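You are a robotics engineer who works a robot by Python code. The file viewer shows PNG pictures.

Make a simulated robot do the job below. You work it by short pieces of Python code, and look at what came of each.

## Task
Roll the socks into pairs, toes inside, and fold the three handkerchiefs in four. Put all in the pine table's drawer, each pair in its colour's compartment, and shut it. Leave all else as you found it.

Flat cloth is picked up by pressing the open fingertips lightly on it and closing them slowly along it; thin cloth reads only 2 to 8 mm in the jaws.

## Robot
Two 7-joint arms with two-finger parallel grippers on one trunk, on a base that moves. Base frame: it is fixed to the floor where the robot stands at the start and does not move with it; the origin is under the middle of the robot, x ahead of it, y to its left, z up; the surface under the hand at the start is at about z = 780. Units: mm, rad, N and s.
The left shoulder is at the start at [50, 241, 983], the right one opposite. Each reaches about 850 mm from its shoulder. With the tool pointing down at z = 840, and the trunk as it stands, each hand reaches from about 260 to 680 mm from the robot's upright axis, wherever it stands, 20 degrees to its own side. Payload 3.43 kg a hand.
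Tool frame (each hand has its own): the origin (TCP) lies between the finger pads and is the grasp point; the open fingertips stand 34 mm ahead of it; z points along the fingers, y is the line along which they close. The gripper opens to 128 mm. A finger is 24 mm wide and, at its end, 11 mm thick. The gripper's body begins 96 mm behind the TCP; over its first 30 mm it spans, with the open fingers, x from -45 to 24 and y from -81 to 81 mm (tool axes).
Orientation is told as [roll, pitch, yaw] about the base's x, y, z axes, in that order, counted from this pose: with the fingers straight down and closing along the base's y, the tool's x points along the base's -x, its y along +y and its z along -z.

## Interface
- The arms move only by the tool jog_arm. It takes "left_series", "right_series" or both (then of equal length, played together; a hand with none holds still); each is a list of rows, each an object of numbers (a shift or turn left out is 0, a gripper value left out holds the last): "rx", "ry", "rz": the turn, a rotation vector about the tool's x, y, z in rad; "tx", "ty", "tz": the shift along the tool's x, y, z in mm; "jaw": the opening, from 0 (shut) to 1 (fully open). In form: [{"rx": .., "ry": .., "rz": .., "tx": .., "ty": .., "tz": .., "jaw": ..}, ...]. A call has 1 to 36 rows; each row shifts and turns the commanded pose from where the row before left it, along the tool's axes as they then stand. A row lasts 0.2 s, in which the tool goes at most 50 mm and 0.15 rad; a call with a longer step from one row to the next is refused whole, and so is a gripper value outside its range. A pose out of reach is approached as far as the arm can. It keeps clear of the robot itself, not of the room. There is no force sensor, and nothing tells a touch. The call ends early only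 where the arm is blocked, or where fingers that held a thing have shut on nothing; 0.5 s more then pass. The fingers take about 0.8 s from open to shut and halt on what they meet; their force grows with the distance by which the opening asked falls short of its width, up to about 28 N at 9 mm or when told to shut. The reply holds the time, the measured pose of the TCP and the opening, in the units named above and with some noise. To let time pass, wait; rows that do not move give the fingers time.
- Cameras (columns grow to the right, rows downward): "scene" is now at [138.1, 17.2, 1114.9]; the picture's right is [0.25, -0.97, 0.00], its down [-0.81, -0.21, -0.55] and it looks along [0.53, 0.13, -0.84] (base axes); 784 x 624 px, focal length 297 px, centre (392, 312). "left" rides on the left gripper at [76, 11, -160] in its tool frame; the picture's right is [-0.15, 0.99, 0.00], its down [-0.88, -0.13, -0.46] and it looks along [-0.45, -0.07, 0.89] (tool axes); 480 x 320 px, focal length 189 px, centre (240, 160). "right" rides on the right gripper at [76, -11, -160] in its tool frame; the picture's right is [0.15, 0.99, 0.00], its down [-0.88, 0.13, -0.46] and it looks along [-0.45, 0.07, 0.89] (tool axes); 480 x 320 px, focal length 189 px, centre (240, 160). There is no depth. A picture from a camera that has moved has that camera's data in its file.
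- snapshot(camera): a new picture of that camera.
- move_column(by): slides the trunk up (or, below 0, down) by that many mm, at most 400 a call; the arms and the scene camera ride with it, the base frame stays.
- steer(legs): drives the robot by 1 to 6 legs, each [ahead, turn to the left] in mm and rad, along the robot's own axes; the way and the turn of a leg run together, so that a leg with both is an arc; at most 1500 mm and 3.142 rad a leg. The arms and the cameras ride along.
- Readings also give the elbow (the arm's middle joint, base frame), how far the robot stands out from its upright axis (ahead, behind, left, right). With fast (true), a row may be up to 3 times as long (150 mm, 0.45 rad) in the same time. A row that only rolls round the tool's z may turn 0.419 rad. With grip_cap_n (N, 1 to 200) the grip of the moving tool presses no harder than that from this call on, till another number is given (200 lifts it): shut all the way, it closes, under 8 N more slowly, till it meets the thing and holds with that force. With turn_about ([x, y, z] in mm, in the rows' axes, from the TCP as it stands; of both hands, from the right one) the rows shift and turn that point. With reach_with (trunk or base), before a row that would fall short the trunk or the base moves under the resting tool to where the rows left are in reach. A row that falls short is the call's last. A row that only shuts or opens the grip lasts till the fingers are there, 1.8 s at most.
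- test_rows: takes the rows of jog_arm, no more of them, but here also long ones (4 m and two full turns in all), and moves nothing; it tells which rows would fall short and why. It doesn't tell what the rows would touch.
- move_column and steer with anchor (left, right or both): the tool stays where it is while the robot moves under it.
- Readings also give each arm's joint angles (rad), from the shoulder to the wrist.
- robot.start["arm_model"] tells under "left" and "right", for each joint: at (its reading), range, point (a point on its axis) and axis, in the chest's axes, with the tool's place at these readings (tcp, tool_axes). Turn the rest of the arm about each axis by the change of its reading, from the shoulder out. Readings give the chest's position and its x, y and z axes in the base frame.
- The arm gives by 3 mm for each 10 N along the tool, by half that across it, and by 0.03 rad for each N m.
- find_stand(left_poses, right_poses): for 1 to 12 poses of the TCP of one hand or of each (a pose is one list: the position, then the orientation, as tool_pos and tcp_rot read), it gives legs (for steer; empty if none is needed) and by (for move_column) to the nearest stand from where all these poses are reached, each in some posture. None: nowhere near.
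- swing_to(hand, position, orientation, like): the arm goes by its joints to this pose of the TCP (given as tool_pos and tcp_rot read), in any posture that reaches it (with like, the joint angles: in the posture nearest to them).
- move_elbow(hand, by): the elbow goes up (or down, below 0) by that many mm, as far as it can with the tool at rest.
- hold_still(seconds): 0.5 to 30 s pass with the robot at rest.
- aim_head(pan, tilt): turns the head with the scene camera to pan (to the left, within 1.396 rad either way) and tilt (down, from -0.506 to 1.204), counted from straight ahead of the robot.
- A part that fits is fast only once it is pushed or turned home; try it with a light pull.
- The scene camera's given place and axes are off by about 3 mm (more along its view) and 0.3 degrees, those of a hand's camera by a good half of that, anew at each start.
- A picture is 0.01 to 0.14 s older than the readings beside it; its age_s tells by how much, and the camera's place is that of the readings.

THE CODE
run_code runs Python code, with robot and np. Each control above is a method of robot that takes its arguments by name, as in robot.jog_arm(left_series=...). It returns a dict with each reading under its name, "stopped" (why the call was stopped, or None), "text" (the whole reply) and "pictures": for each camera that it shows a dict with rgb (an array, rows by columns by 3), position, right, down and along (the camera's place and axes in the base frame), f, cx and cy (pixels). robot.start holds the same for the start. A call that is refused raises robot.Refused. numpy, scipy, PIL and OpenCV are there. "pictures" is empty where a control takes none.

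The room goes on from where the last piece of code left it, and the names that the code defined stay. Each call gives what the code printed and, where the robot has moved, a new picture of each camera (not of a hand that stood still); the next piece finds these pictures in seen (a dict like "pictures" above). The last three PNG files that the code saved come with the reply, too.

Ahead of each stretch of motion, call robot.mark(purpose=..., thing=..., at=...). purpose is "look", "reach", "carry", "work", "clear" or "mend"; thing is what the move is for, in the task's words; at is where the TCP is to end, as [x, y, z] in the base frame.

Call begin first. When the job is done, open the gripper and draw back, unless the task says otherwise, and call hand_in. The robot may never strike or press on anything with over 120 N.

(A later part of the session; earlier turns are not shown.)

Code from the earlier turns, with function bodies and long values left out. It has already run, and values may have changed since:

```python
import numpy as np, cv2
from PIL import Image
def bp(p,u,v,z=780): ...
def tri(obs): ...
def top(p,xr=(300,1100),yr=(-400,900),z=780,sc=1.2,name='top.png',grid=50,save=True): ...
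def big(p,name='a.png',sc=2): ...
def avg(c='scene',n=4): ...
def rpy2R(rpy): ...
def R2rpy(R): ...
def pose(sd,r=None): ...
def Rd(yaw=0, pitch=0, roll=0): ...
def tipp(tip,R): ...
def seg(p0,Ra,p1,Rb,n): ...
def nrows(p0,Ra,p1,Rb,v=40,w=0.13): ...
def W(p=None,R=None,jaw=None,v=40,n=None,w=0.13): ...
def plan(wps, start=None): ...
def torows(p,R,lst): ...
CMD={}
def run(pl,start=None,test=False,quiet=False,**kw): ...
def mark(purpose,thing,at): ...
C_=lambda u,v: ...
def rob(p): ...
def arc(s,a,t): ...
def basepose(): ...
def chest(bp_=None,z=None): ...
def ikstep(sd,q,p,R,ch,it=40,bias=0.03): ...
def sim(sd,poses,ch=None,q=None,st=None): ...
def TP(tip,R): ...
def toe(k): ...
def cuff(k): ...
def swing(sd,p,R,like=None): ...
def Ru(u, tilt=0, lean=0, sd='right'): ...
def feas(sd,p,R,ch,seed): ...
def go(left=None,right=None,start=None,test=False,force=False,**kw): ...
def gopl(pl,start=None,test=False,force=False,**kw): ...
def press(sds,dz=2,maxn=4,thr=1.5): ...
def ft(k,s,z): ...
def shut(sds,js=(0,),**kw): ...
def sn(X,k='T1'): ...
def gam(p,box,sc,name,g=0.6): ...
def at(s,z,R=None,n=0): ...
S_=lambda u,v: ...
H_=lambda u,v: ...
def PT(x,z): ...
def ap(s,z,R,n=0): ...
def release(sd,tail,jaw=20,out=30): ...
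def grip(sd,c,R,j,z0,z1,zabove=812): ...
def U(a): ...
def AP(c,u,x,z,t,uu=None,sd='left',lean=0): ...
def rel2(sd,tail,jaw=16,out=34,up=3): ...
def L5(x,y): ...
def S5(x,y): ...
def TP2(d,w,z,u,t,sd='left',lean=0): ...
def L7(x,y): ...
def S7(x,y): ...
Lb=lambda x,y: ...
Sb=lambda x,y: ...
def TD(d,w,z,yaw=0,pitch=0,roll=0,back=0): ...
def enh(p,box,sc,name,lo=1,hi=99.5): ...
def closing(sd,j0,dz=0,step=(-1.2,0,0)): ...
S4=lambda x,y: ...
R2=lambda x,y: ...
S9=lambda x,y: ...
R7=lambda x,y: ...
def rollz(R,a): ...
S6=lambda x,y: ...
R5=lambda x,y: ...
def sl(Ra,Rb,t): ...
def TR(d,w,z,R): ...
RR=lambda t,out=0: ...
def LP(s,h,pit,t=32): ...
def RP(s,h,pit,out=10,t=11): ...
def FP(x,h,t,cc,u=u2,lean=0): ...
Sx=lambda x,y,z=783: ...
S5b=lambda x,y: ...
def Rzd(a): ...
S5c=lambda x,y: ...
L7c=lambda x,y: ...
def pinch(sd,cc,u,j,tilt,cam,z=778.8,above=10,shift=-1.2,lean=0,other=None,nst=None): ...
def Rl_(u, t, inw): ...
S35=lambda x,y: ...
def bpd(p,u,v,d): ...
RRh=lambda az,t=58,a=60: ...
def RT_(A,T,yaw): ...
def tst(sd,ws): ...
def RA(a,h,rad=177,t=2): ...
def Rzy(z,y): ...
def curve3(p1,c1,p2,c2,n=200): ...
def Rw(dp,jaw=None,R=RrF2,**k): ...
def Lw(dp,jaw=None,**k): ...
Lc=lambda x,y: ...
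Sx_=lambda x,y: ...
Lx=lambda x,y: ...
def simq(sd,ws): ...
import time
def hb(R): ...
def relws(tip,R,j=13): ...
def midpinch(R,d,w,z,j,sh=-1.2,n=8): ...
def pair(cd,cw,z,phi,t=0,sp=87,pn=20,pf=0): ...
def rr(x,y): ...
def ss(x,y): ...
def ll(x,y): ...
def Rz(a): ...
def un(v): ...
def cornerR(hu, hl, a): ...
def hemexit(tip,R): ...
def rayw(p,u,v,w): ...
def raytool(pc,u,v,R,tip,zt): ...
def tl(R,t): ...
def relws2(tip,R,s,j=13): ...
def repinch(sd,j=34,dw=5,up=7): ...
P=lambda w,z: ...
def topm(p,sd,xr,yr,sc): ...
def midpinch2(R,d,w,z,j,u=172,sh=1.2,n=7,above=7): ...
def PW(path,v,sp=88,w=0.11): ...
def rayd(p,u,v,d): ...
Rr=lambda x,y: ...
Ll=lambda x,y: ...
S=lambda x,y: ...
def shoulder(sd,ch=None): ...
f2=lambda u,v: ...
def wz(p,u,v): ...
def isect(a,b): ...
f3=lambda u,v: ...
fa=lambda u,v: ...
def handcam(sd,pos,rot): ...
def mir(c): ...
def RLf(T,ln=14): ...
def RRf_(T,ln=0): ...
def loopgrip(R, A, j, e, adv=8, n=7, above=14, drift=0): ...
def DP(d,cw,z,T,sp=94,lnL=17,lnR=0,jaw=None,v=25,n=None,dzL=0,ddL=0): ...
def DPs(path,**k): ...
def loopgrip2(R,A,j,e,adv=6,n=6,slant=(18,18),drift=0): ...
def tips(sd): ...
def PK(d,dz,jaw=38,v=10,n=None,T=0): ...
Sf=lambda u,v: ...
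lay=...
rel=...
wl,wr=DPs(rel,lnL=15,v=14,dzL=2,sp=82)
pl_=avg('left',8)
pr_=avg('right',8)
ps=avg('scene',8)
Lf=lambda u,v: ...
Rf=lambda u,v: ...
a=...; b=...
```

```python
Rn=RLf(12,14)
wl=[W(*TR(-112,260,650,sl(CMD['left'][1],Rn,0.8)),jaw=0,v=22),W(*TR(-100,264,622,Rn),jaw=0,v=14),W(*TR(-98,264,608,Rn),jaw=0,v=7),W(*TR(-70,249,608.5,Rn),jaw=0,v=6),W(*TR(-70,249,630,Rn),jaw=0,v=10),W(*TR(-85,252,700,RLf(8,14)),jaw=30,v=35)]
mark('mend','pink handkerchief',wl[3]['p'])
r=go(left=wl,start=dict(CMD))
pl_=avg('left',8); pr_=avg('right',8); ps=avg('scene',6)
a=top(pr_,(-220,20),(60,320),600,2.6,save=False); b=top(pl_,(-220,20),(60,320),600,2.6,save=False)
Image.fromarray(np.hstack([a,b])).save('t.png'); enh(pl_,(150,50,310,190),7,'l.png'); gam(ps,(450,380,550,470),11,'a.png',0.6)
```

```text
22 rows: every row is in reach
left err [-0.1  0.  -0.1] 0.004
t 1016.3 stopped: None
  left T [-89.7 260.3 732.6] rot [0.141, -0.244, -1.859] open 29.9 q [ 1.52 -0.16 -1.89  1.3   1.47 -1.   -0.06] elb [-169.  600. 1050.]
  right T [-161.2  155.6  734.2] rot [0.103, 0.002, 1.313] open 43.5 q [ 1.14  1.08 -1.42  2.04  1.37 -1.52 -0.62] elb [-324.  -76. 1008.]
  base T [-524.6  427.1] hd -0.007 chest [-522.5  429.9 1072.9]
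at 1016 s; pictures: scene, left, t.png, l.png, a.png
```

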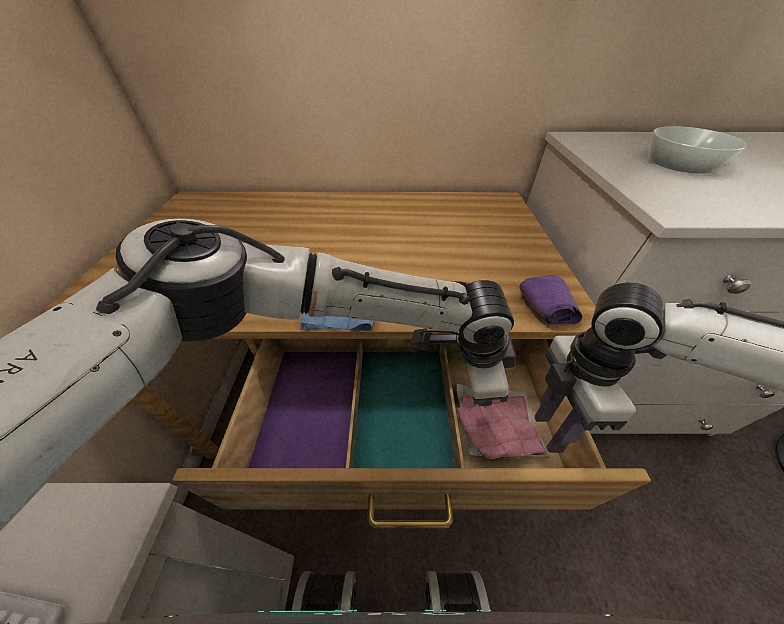

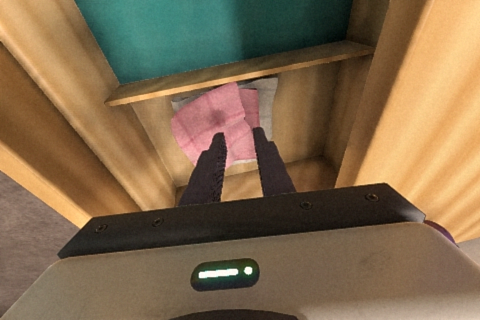

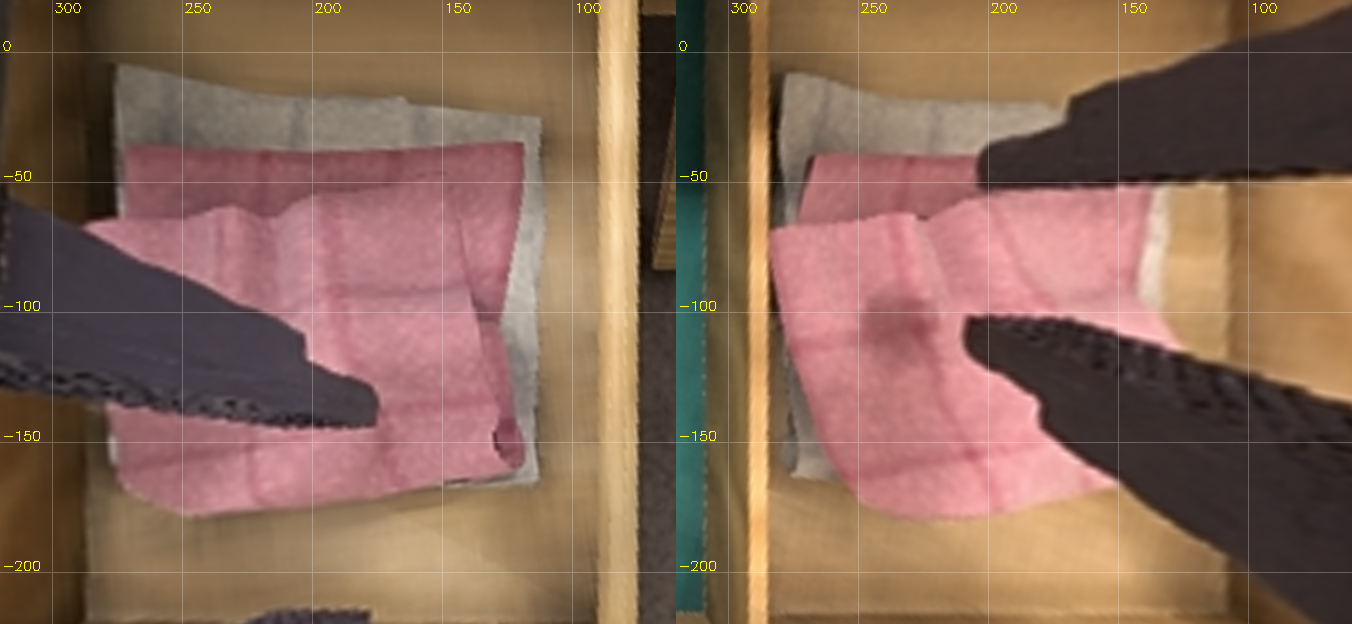

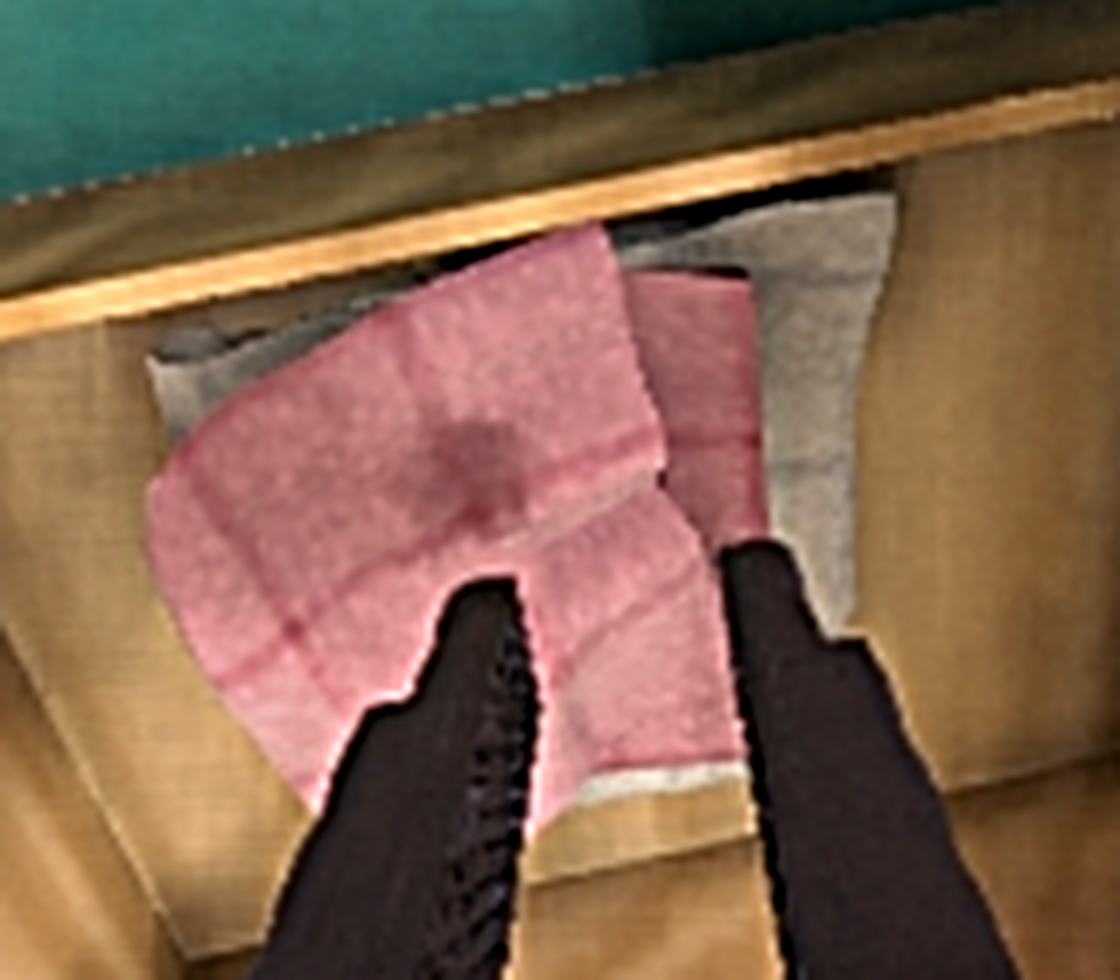

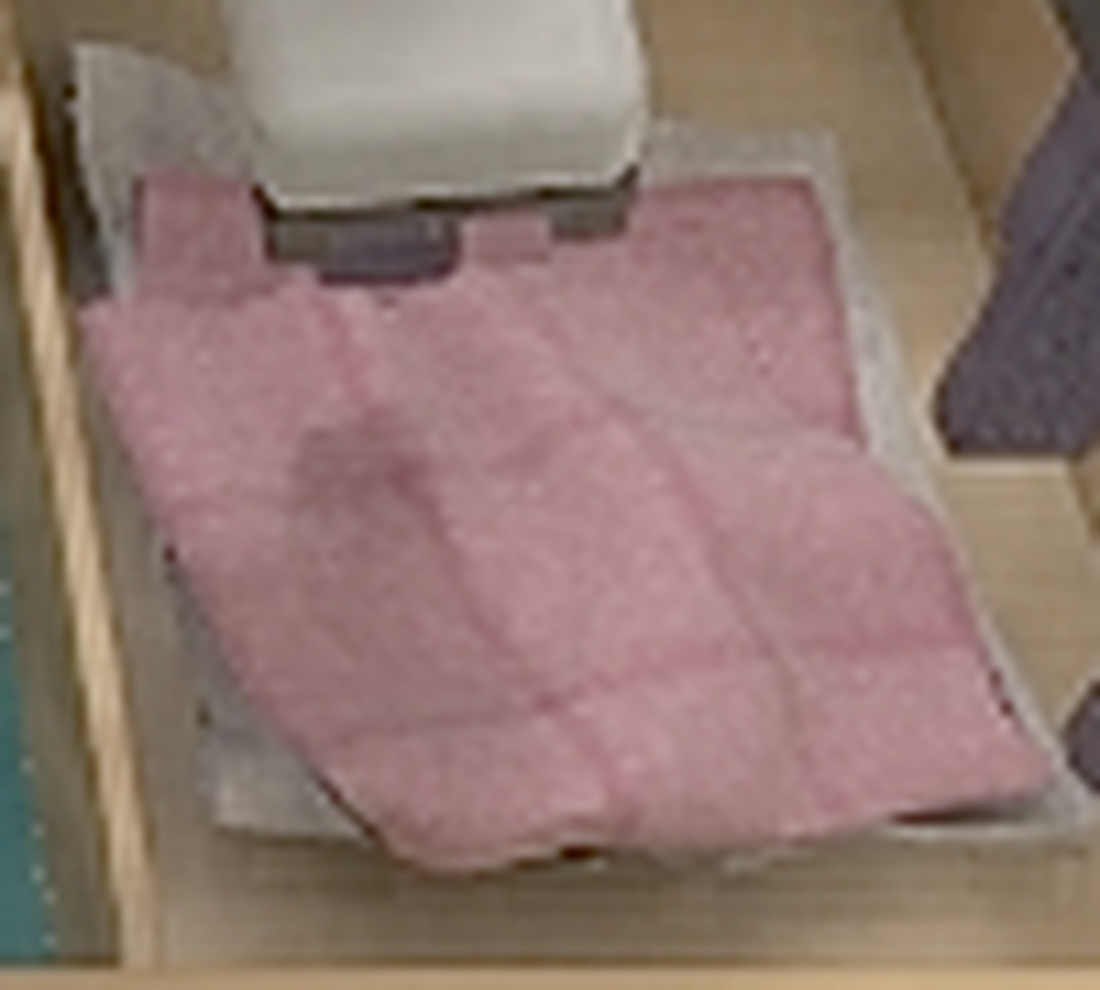

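```python
Rs0=Rd(0,9,0); RLc=CMD['left'][1]
wl=[W(*TR(-75,300,810,sl(RLc,Rs0,0.22)),jaw=45,v=40,w=0.14),W(*TR(10,450,850,sl(RLc,Rs0,0.68)),jaw=64,v=40,w=0.14),W(*TR(82,547,812,Rs0),jaw=64,v=35,w=0.14)]
wr=[W(*TR(-140,165,790,RRf_(0,0)),jaw=40,v=40),W(*TR(-70,260,850,RRf_(5,4)),jaw=38,v=40),W(*TR(-10,340,850,RRf_(5,6)),jaw=38,v=35)]
mark('reach','blue handkerchief',wl[-1]['p'])
r=go(left=wl,right=wr,start=dict(CMD))
pl_=avg('left',8); ps=avg('scene',6)
top(pl_,(-20,220),(430,760),785,3.5,'t.png'); big(pl_,'l.png',2)
sl_=[W(*TR(82,547,782,Rs0),v=6),W(*TR(90,528,782,Rd(-10,9,0)),v=10),W(*TR(104,512,782,Rd(-45,9,0)),v=10),W(*TR(106,508,782,Rd(-90,9,0)),v=10)]
print(tst('left',sl_),simq('left',sl_))
```

```text
13 rows: every row is in reach
left err [-0.7 -0.3 -0.6] 0.007
right err [ 0.3 -0.3  0.4] 0.002
t 1019.4 stopped: None
  left T [ 75.9 546.7 845. ] rot [0.0, -0.152, -0.251] open 64.1 q [ 1.73  0.34 -1.84  1.2   1.68 -1.33  0.86] elb [-175.  753. 1116.]
  right T [-12.7 336.2 884.1] rot [-0.087, -0.103, 1.325] open 39.6 q [ 1.47  0.47 -1.29  1.57  1.45 -1.67 -0.51] elb [-189.   64. 1050.]
  base T [-524.7  427.1] hd -0.007 chest [-522.6  429.6 1073.7]
(19, 'every row is in reach') [ 1.54890669  0.12522013 -1.63711549  0.65983684  1.74813078 -1.43123394
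 -1.04346468]
at 1019 s; pictures: scene, right, left, t.png, l.png
```

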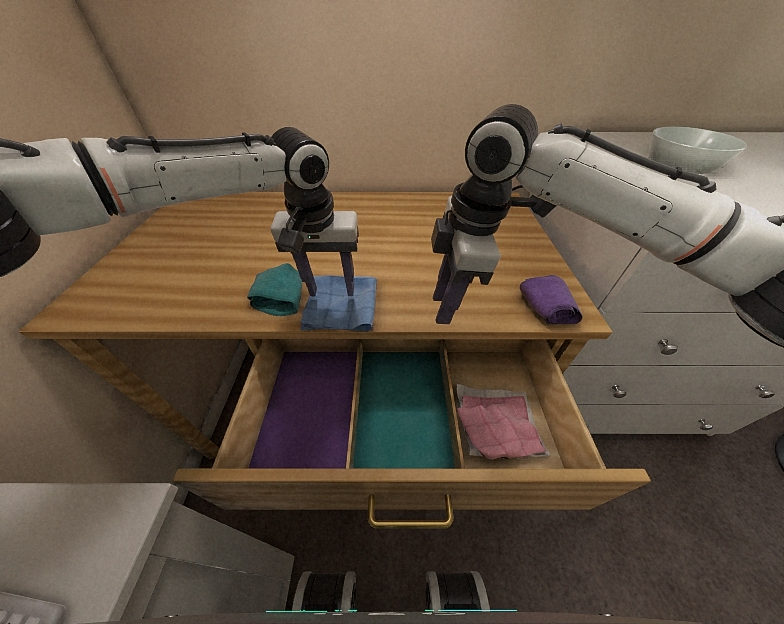

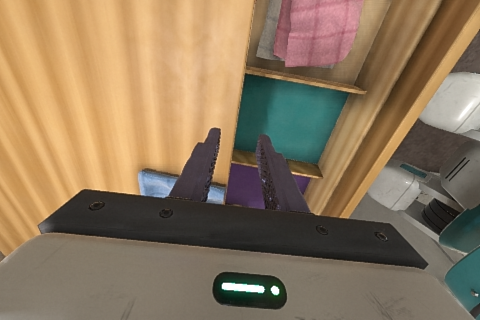

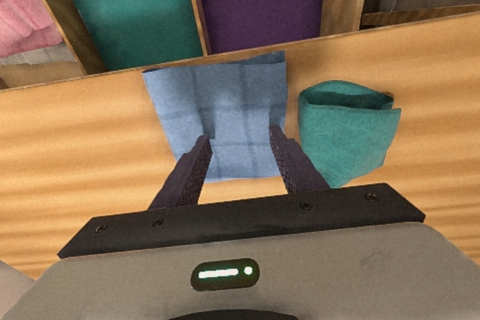

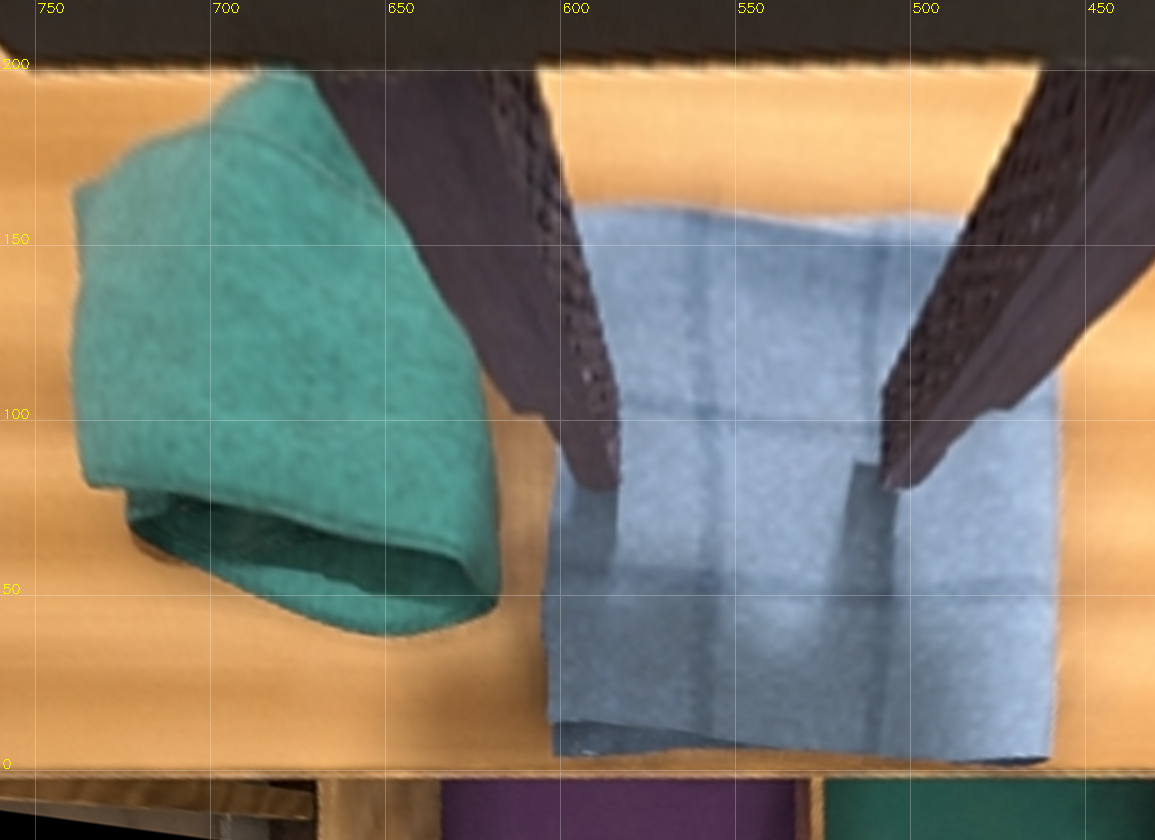

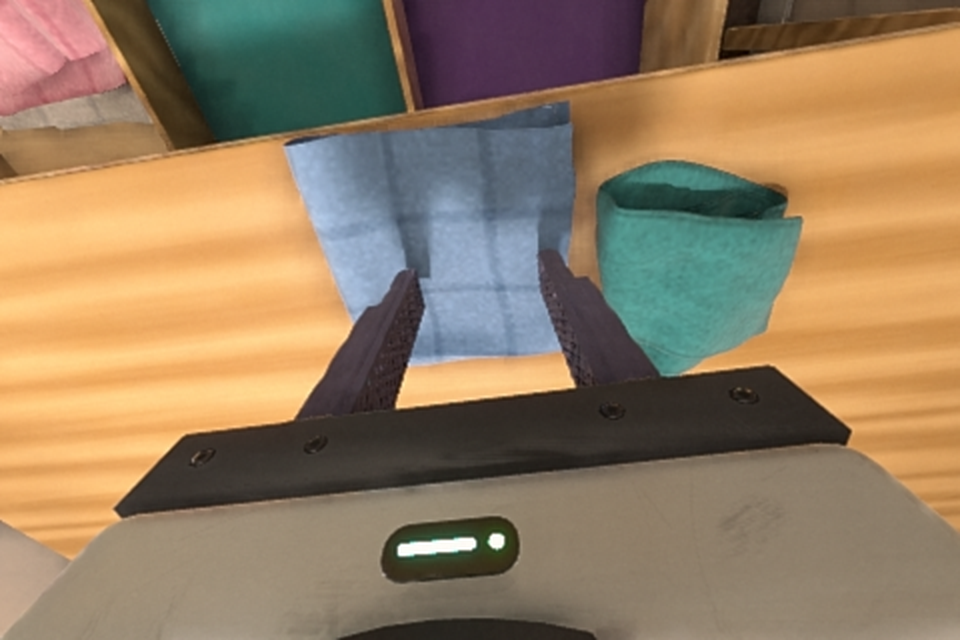

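```python
z=783.2
sl_=[W(*TR(82,545,792,Rs0),v=12),W(*TR(82,545,z,Rs0),v=5),W(*TR(90,527,z,Rd(-10,9,0)),v=8,w=0.1),W(*TR(106,510,z,Rd(-45,9,0)),v=8,w=0.12),W(*TR(108,506,z,Rd(-90,9,0)),v=8,w=0.12),W(*TR(106,506,800,Rd(-90,9,0)),v=10)]
mark('carry','blue handkerchief',sl_[-2]['p'])
r=go(left=sl_,start=dict(CMD))
wl=[W(*TR(85,520,815,RLf(3,7)),jaw=48,v=20),W(*TR(40,556,812,RLf(4,5)),jaw=40,v=25)]
wr=[W(*TR(15,400,830,RRf_(4,5)),jaw=40,v=30),W(*TR(36,456,812,RRf_(4,4)),jaw=40,v=25)]
pl_=avg('left',6); top(pl_,(-20,220),(400,700),785,3.5,'t.png'); ps=avg('scene',4); gam(ps,(240,240,440,345),6,'a.png',0.9)
```

```text
22 rows: every row is in reach
left err [-1.2 -0.2 -0.7] 0.002
t 1024.1 stopped: None
  left T [104.8 511.1 832.9] rot [-0.002, -0.157, -1.826] open 64.1 q [ 1.59  0.12 -1.67  0.67  1.79 -1.44 -1.03] elb [-161.  687. 1078.]
  right T [-12.9 336.2 884.1] rot [-0.089, -0.105, 1.325] open 39.6 q [ 1.46  0.47 -1.29  1.58  1.45 -1.67 -0.5 ] elb [-190.   64. 1050.]
  base T [-524.7  427.1] hd -0.007 chest [-522.5  429.8 1074.3]
at 1024 s; pictures: scene, left, t.png, a.png
```

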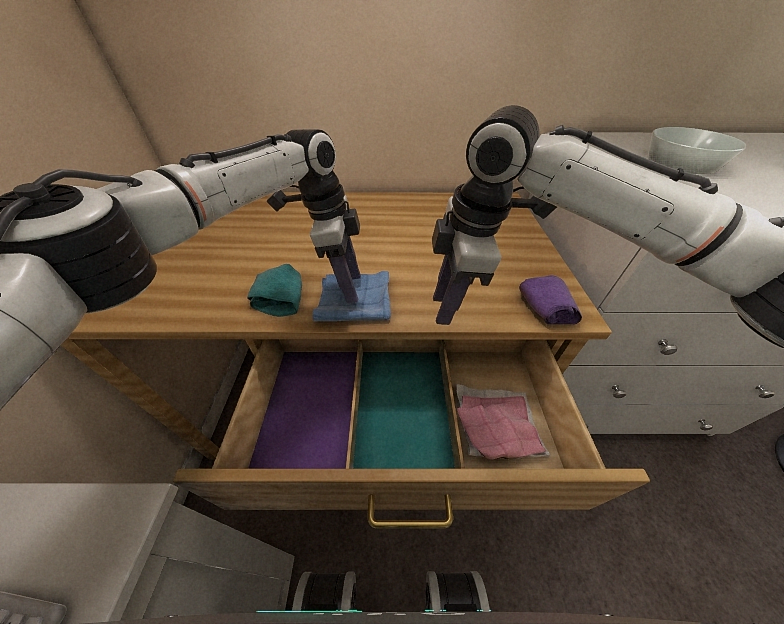

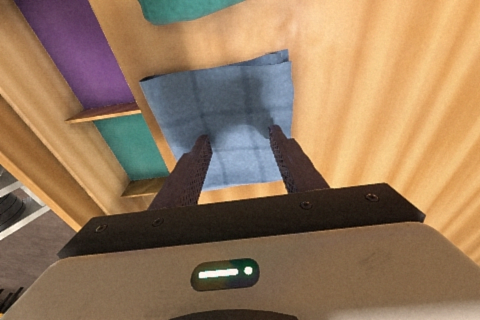

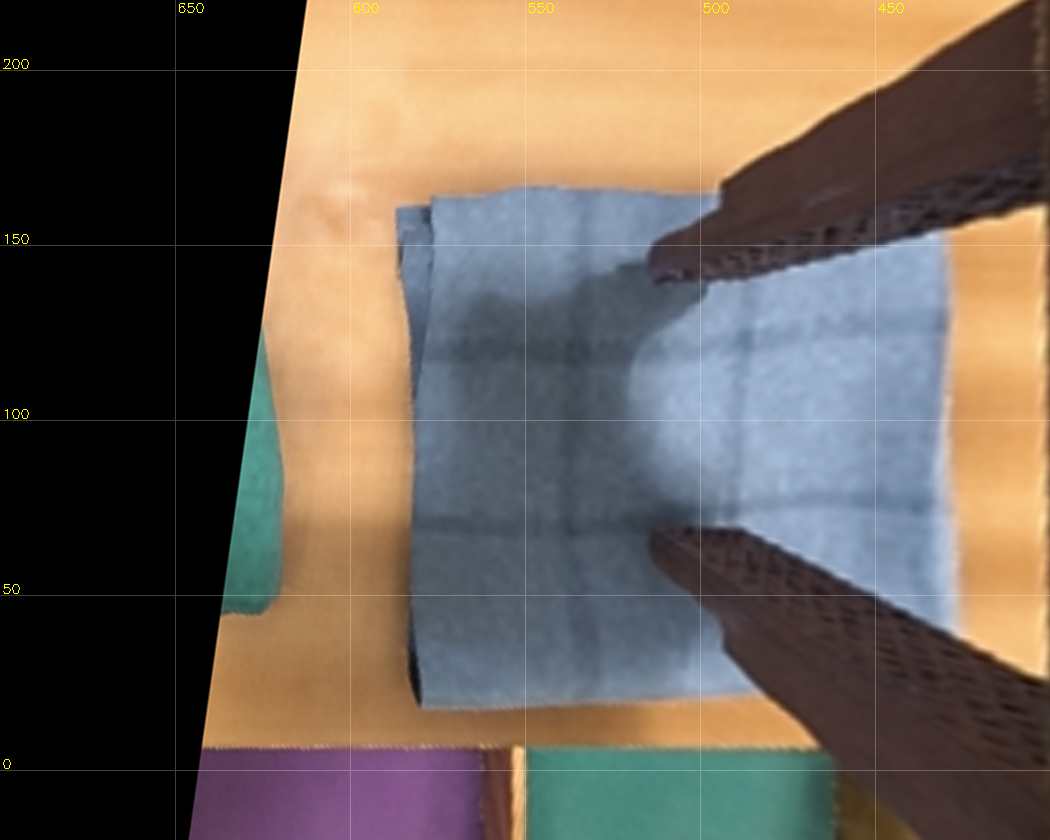

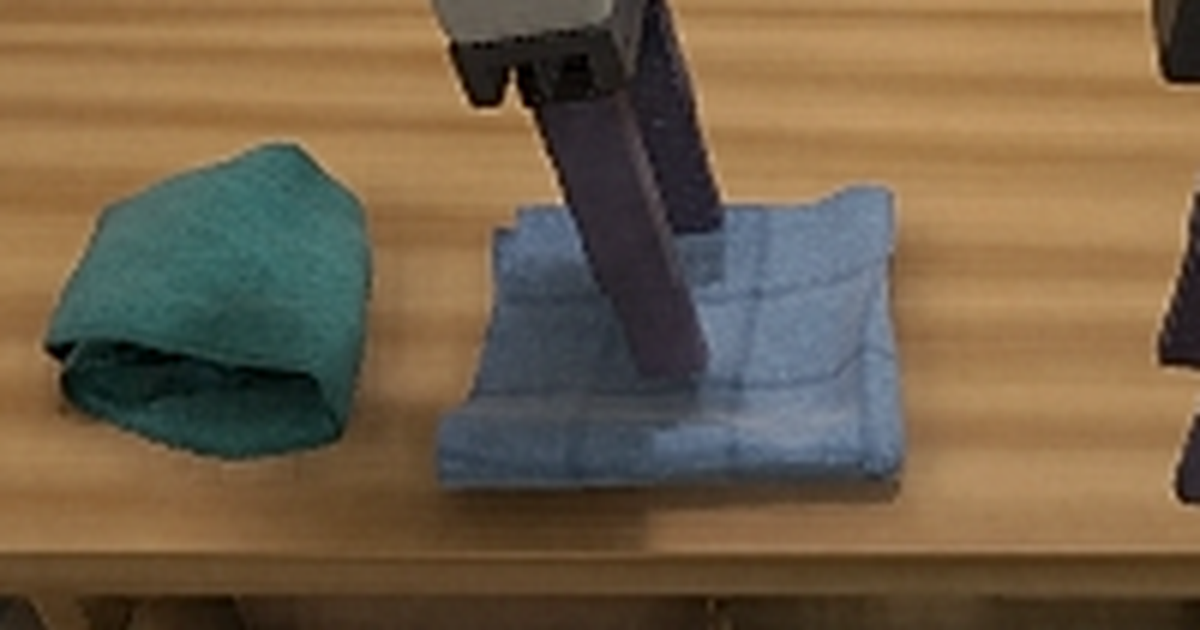

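```python
wl=[W(*TR(80,530,812,RLf(3,7)),jaw=48,v=20),W(*TR(36,553,812,RLf(4,5)),jaw=40,v=20)]
wr=[W(*TR(15,400,830,RRf_(4,6)),jaw=40,v=30),W(*TR(36,467,812,RRf_(4,5)),jaw=40,v=25)]
a=go(left=wl,right=wr,start=dict(CMD),test=True)
if 'short' not in a['text']:
    mark('reach','blue handkerchief',wr[-1]['p'])
    r=go(left=wl,right=wr,start=dict(CMD))
pl_=avg('left',8); pr_=avg('right',8); ps=avg('scene',4)
gam(pl_,(195,60,375,200),6,'l.png',0.8); gam(pr_,(105,60,285,200),6,'r.png',0.8); gam(ps,(300,260,410,335),10,'a.png',0.8)
```

```text
6 rows: every row is in reach
6 rows: every row is in reach
left err [-0.8 -0.3 -0.3] 0.003
right err [ 0.8 -0.6  0.7] 0.006
t 1025.7 stopped: None
  left T [ 32.9 555.7 845.5] rot [0.07, -0.084, -1.833] open 39.8 q [ 1.7   0.48 -1.75  1.37  1.7  -1.37 -0.69] elb [-188.  795. 1106.]
  right T [ 34.4 463.5 846.5] rot [-0.066, -0.087, 1.325] open 39.6 q [ 1.48  0.   -1.37  1.    1.38 -1.58 -0.6 ] elb [-164.  206. 1049.]
  base T [-524.7  427.1] hd -0.007 chest [-522.4  429.8 1074.1]
at 1026 s; pictures: scene, right, left, l.png, r.png, a.png
```

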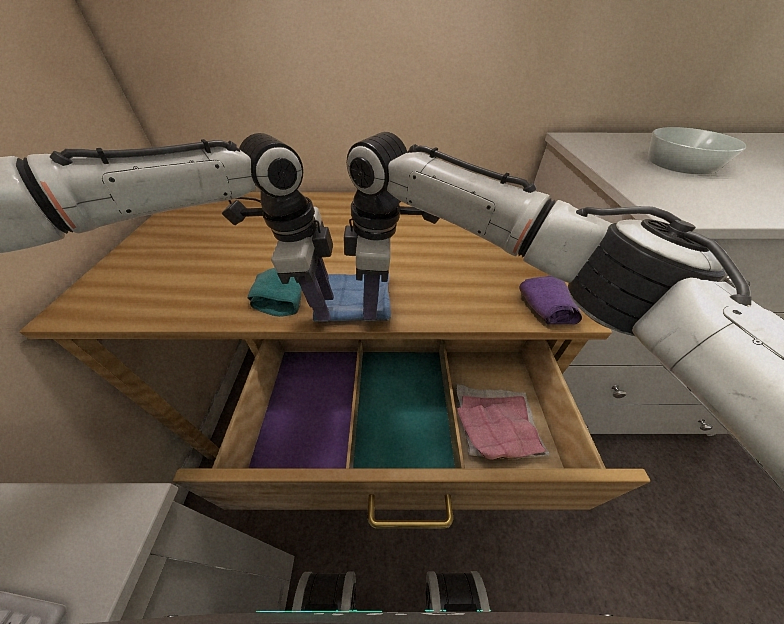

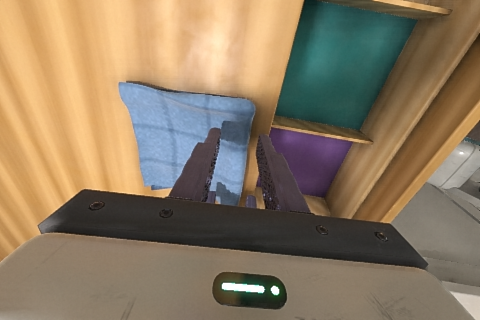

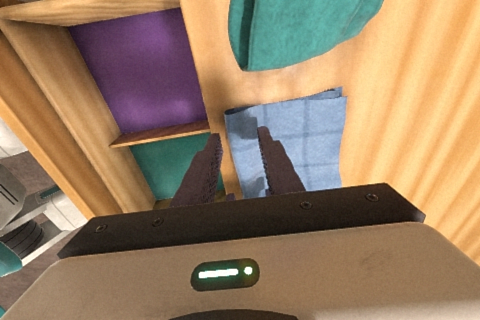

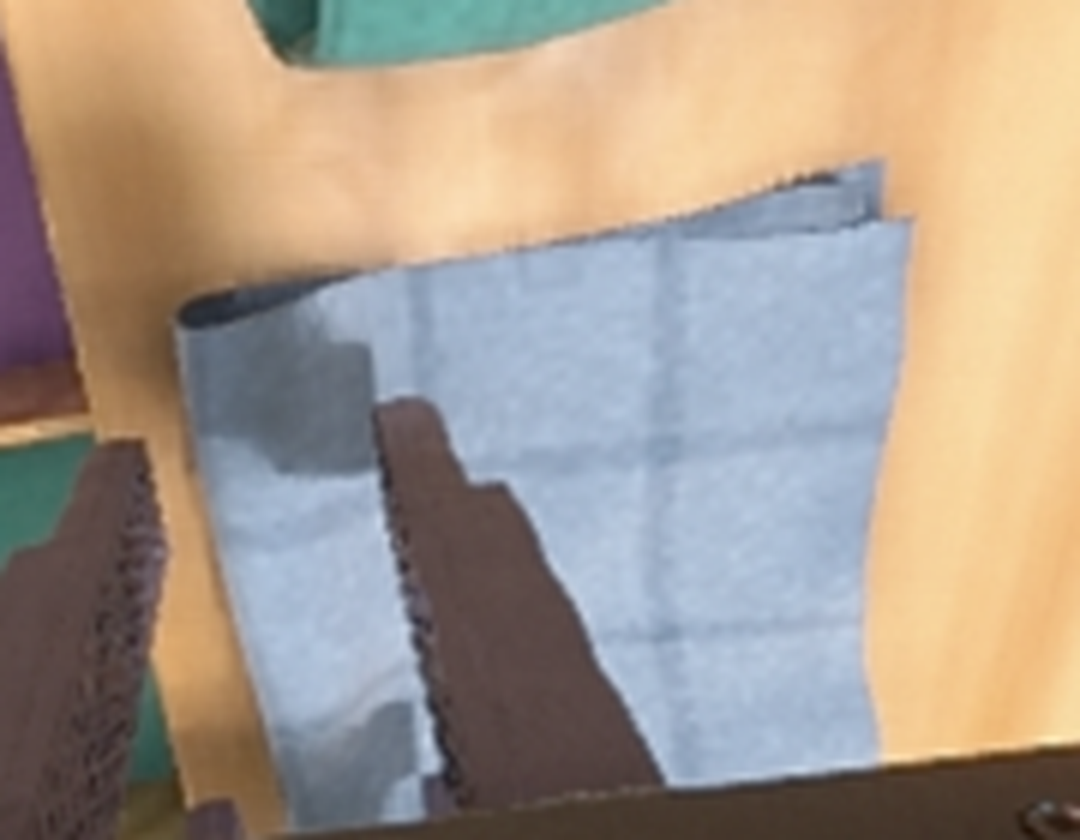

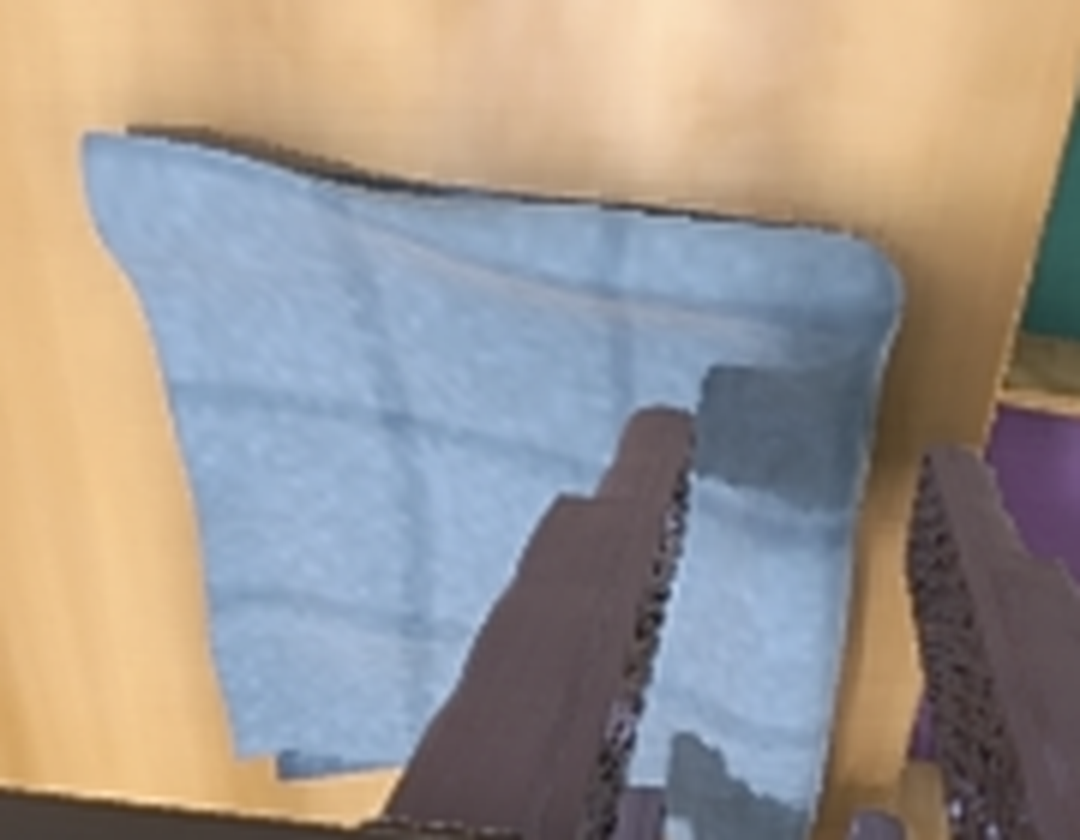

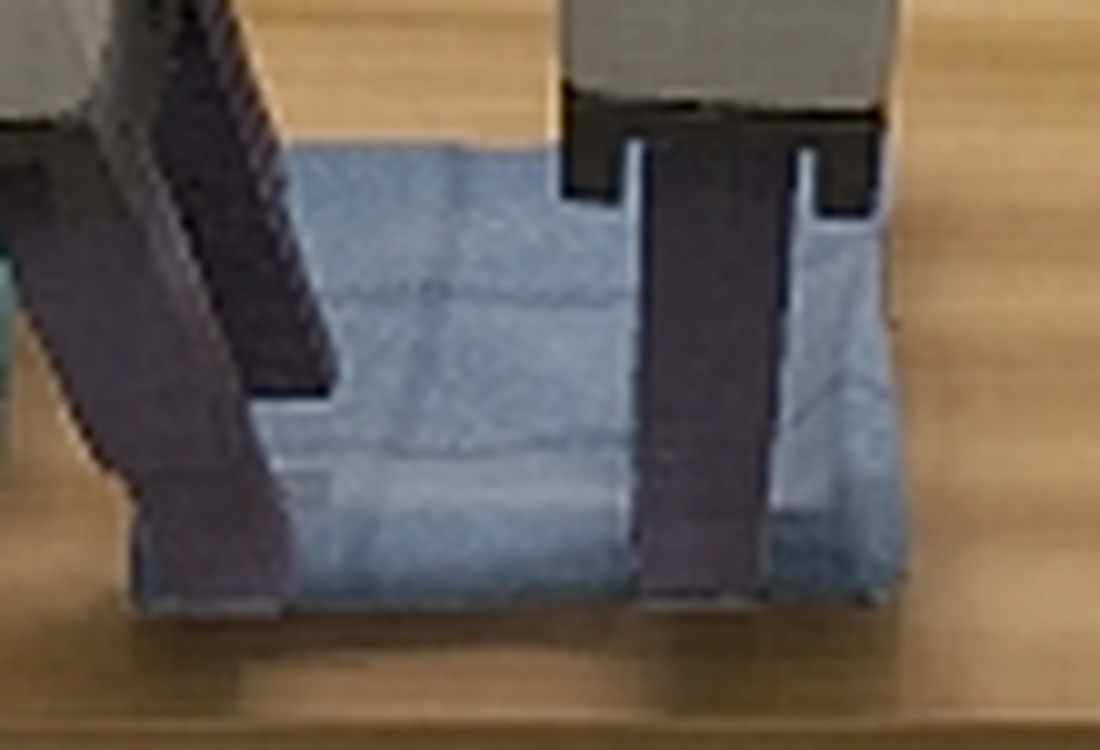

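```python
Lf=lambda u,v:(195+(u+0.5)/6-0.5,60+(v+0.5)/6-0.5)
Rf=lambda u,v:(105+(u+0.5)/6-0.5,60+(v+0.5)/6-0.5)
print([bp(pl_,*Lf(u,v),790).round(1) for u,v in((176,325),(197,470),(228,600),(270,745))])
print([bp(pr_,*Rf(u,v),790).round(1) for u,v in((902,290),(880,385),(858,520),(838,700))])
print('table edge',bp(pl_,*Lf(85,400),781).round(1),bp(pr_,*Rf(1000,400),781).round(1))
for nm,a,b in (('x',(660,455),(418,632)),('x2',(665,635),(400,422)),('corner',(912,218),(238,755))):
    X,e=tri([(pl_,*Lf(*a)),(pr_,*Rf(*b))]); print(nm,X.round(1),e)
```

```text
[array([ 23.9, 581. , 790. ]), array([ 22.5, 551.2, 790. ]), array([ 23.6, 519.9, 790. ]), array([ 26.7, 478.9, 790. ])]
[array([ 25.9, 433.5, 790. ]), array([ 26.5, 452.4, 790. ]), array([ 25.6, 482.2, 790. ]), array([ 22.1, 528.9, 790. ])]
table edge [  2.6 566.2 781. ] [  1.7 454.5 781. ]
x [120.7 534.  784.1] [array([ 1.1, -0. ]), array([ 1., -0.])]
x2 [125.3 483.3 779. ] [array([0.7, 0. ]), array([0.8, 0. ])]
corner [165.7 577.3 789.1] [array([ 1.5, -0. ]), array([ 1.1, -0.1])]
at 1026 s; pictures: none, as the robot has not moved
```

```python
def clampgrip(Rfun,ln,dfar,w,z,j=36,n=7):
    ws=[W(*TR(dfar-j/2,w,z+16,Rfun(2.5,ln)),jaw=j,v=12),W(*TR(dfar-j/2,w,z,Rfun(2.5,ln)),jaw=j,v=5)]
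    js=np.linspace(j,0,n+1)
    for i in range(1,n+2):
        jp=max(js[i-1] if i>1 else j-2.5,3); T=min(8,np.degrees(np.arcsin(1.6/jp)))
        ws.append(W(*TR(dfar-jp/2,w,z+0.5+(36-jp)/36*0.8,Rfun(T,ln)),jaw=js[min(i,n)],n=1))
    ws.append(W(*TR(dfar-1.5,w,z+3,Rfun(8,ln)),jaw=0,n=1))
    return ws
wl=clampgrip(RLf,5,51,553,782.0); wr=clampgrip(RRf_,5,53,467,781.2)
r=go(left=wl,right=wr,start=dict(CMD))
pl_=avg('left',8); pr_=avg('right',8); ps=avg('scene',6)
gam(pl_,(205,70,375,200),7,'l.png',0.8); gam(pr_,(105,70,275,200),7,'r.png',0.8); gam(ps,(300,260,410,335),10,'a.png',0.8)
```

```text
15 rows: every row is in reach
left err [-0.7 -0.9 -0.2] 0.003
right err [0.4 0.5 2. ] 0.005
t 1029.6 stopped: None
  left T [ 44.1 555.  818.3] rot [0.138, -0.087, -1.838] open 12.2 q [ 1.66  0.48 -1.79  1.4   1.63 -1.26 -0.66] elb [-187.  796. 1096.]
  right T [ 47.1 464.5 819.7] rot [-0.145, -0.085, 1.325] open 3.2 q [ 1.43  0.01 -1.4   1.03  1.29 -1.49 -0.58] elb [-166.  204. 1034.]
  base T [-524.7  427.1] hd -0.007 chest [-522.7  429.8 1074.1]
at 1030 s; pictures: scene, right, left, l.png, r.png, a.png
```

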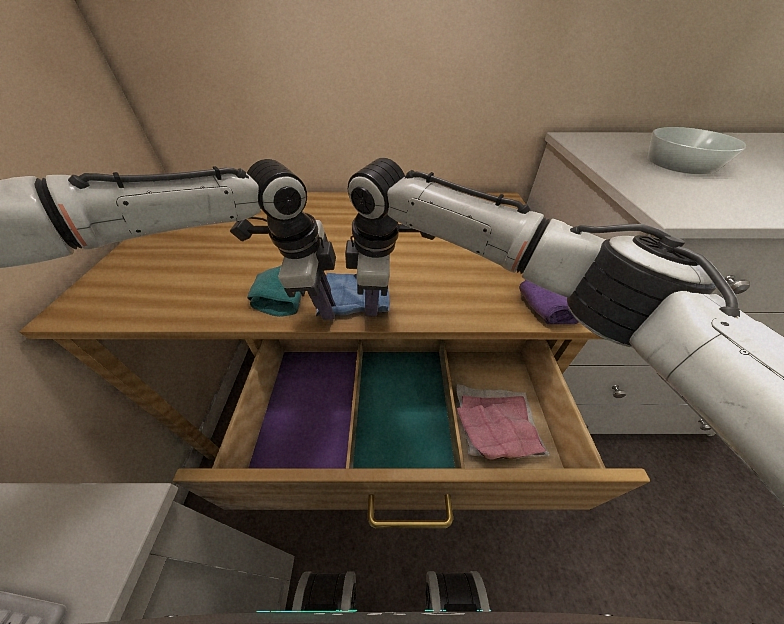

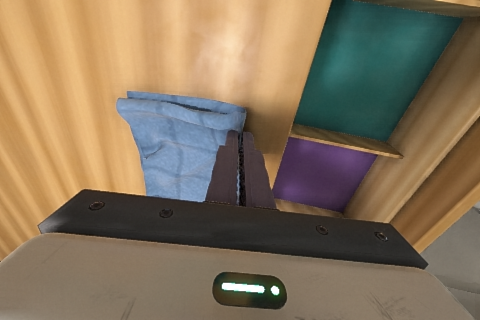

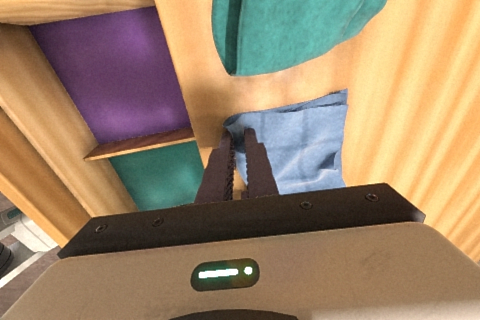

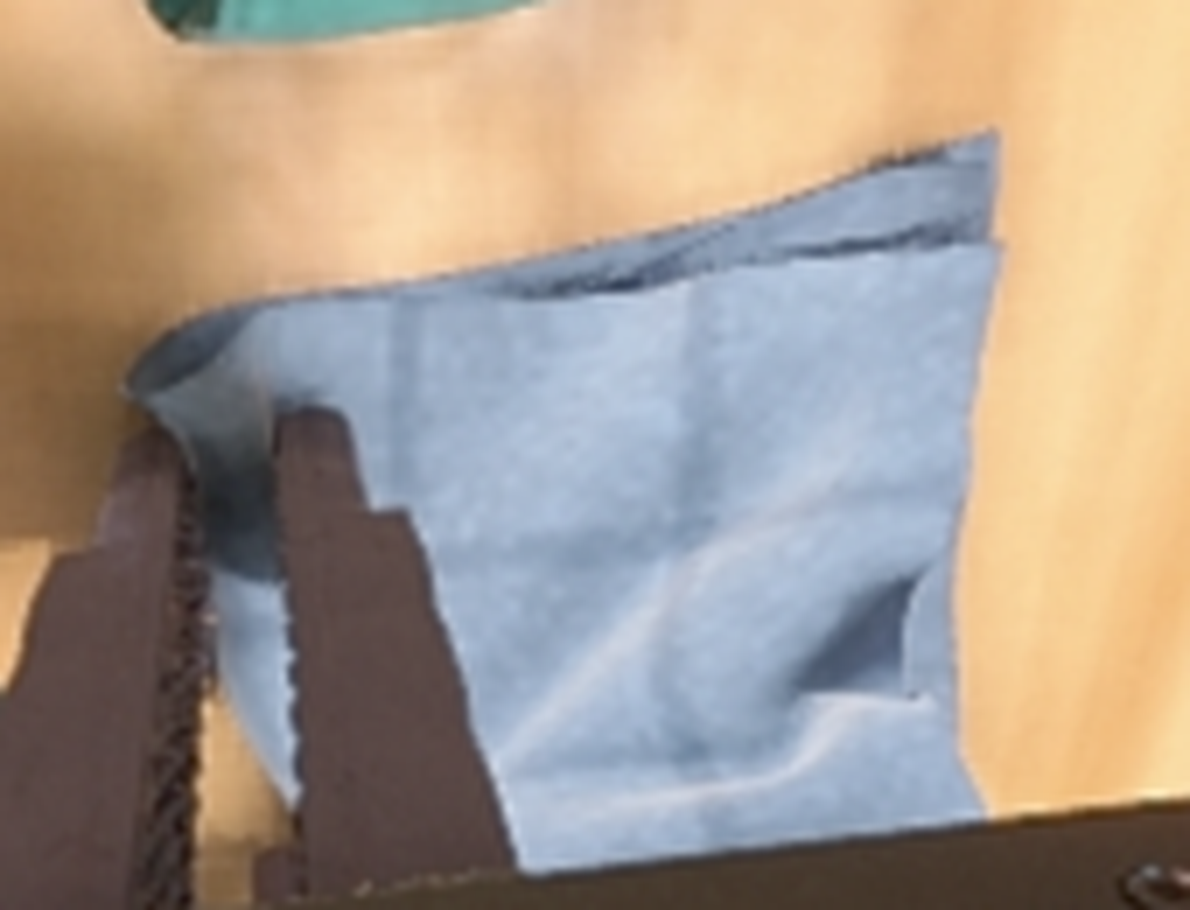

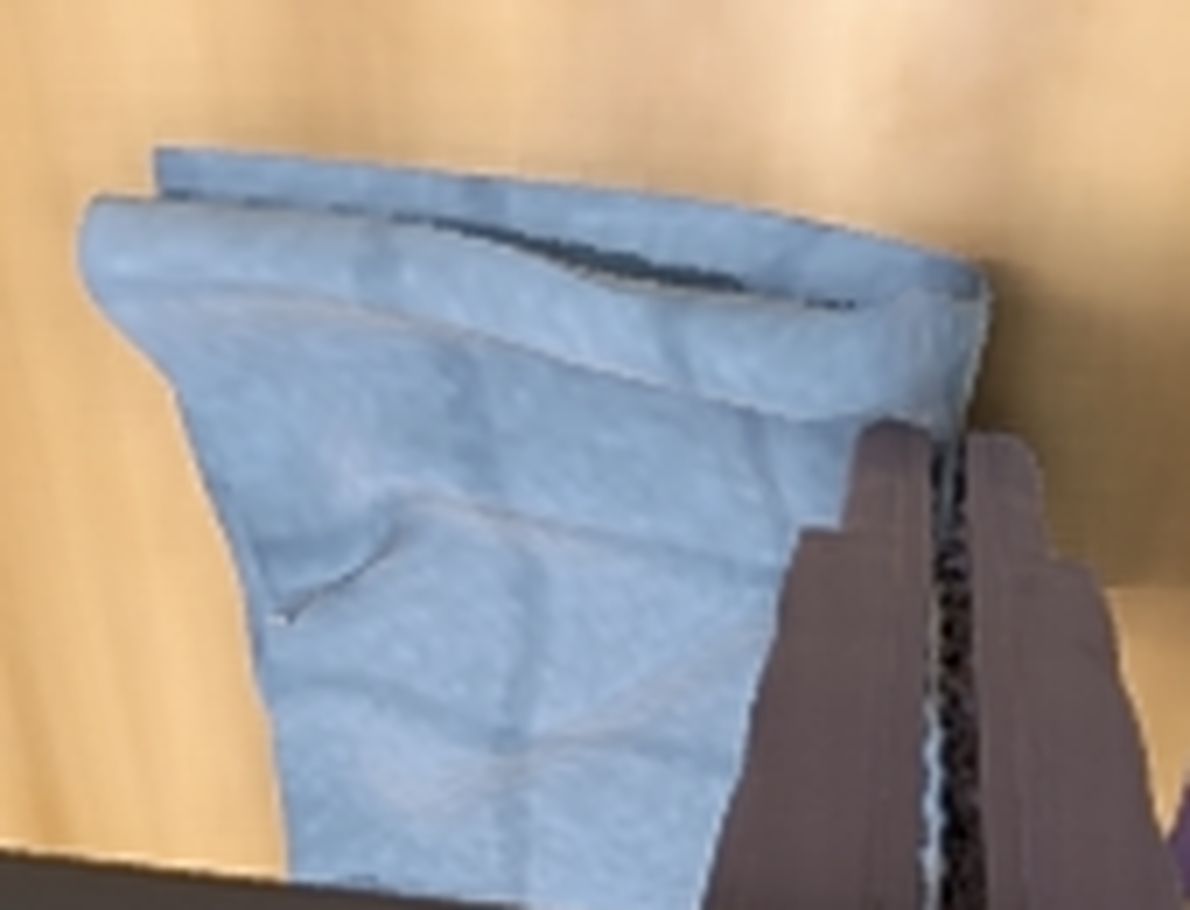

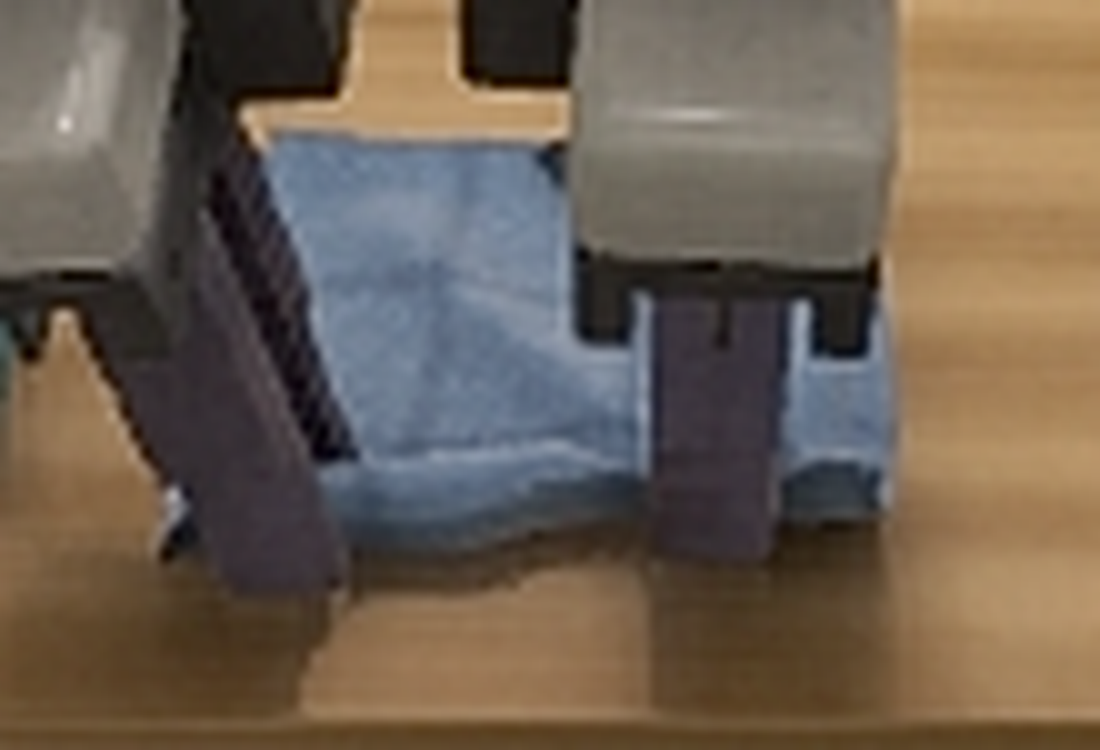

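```python
path=[(48,510,792,8,dict(v=6,ddL=-3)),(30,510,838,8,dict(v=14,ddL=-3))]
wl,wr=DPs(path,lnL=5,lnR=5,sp=86)
mark('carry','blue handkerchief',[-160,194,660])
r=go(left=wl,right=wr,start=dict(CMD)); time.sleep(0.4)
pl_=avg('left',8); pr_=avg('right',8); ps=avg('scene',6)
gam(pl_,(205,70,355,200),7,'l.png',0.8); gam(pr_,(125,70,275,200),7,'r.png',0.8); gam(ps,(290,250,410,340),10,'a.png',0.8)
```

```text
6 rows: every row is in reach
left err [-0.8 -0.6 -0.6] 0.003
right err [0.3 0.3 1.3] 0.003
t 1031.3 stopped: None
  left T [ 21.5 555.4 870.9] rot [0.138, -0.087, -1.838] open 12.2 q [ 1.75  0.53 -1.74  1.51  1.67 -1.35 -0.6 ] elb [-198.  811. 1121.]
  right T [ 25.6 464.4 872.8] rot [-0.143, -0.086, 1.325] open 3.1 q [ 1.52  0.05 -1.37  1.16  1.35 -1.59 -0.49] elb [-163.  190. 1061.]
  base T [-524.6  427.1] hd -0.007 chest [-522.3  429.9 1074.4]
at 1031 s; pictures: scene, right, left, l.png, r.png, a.png
```

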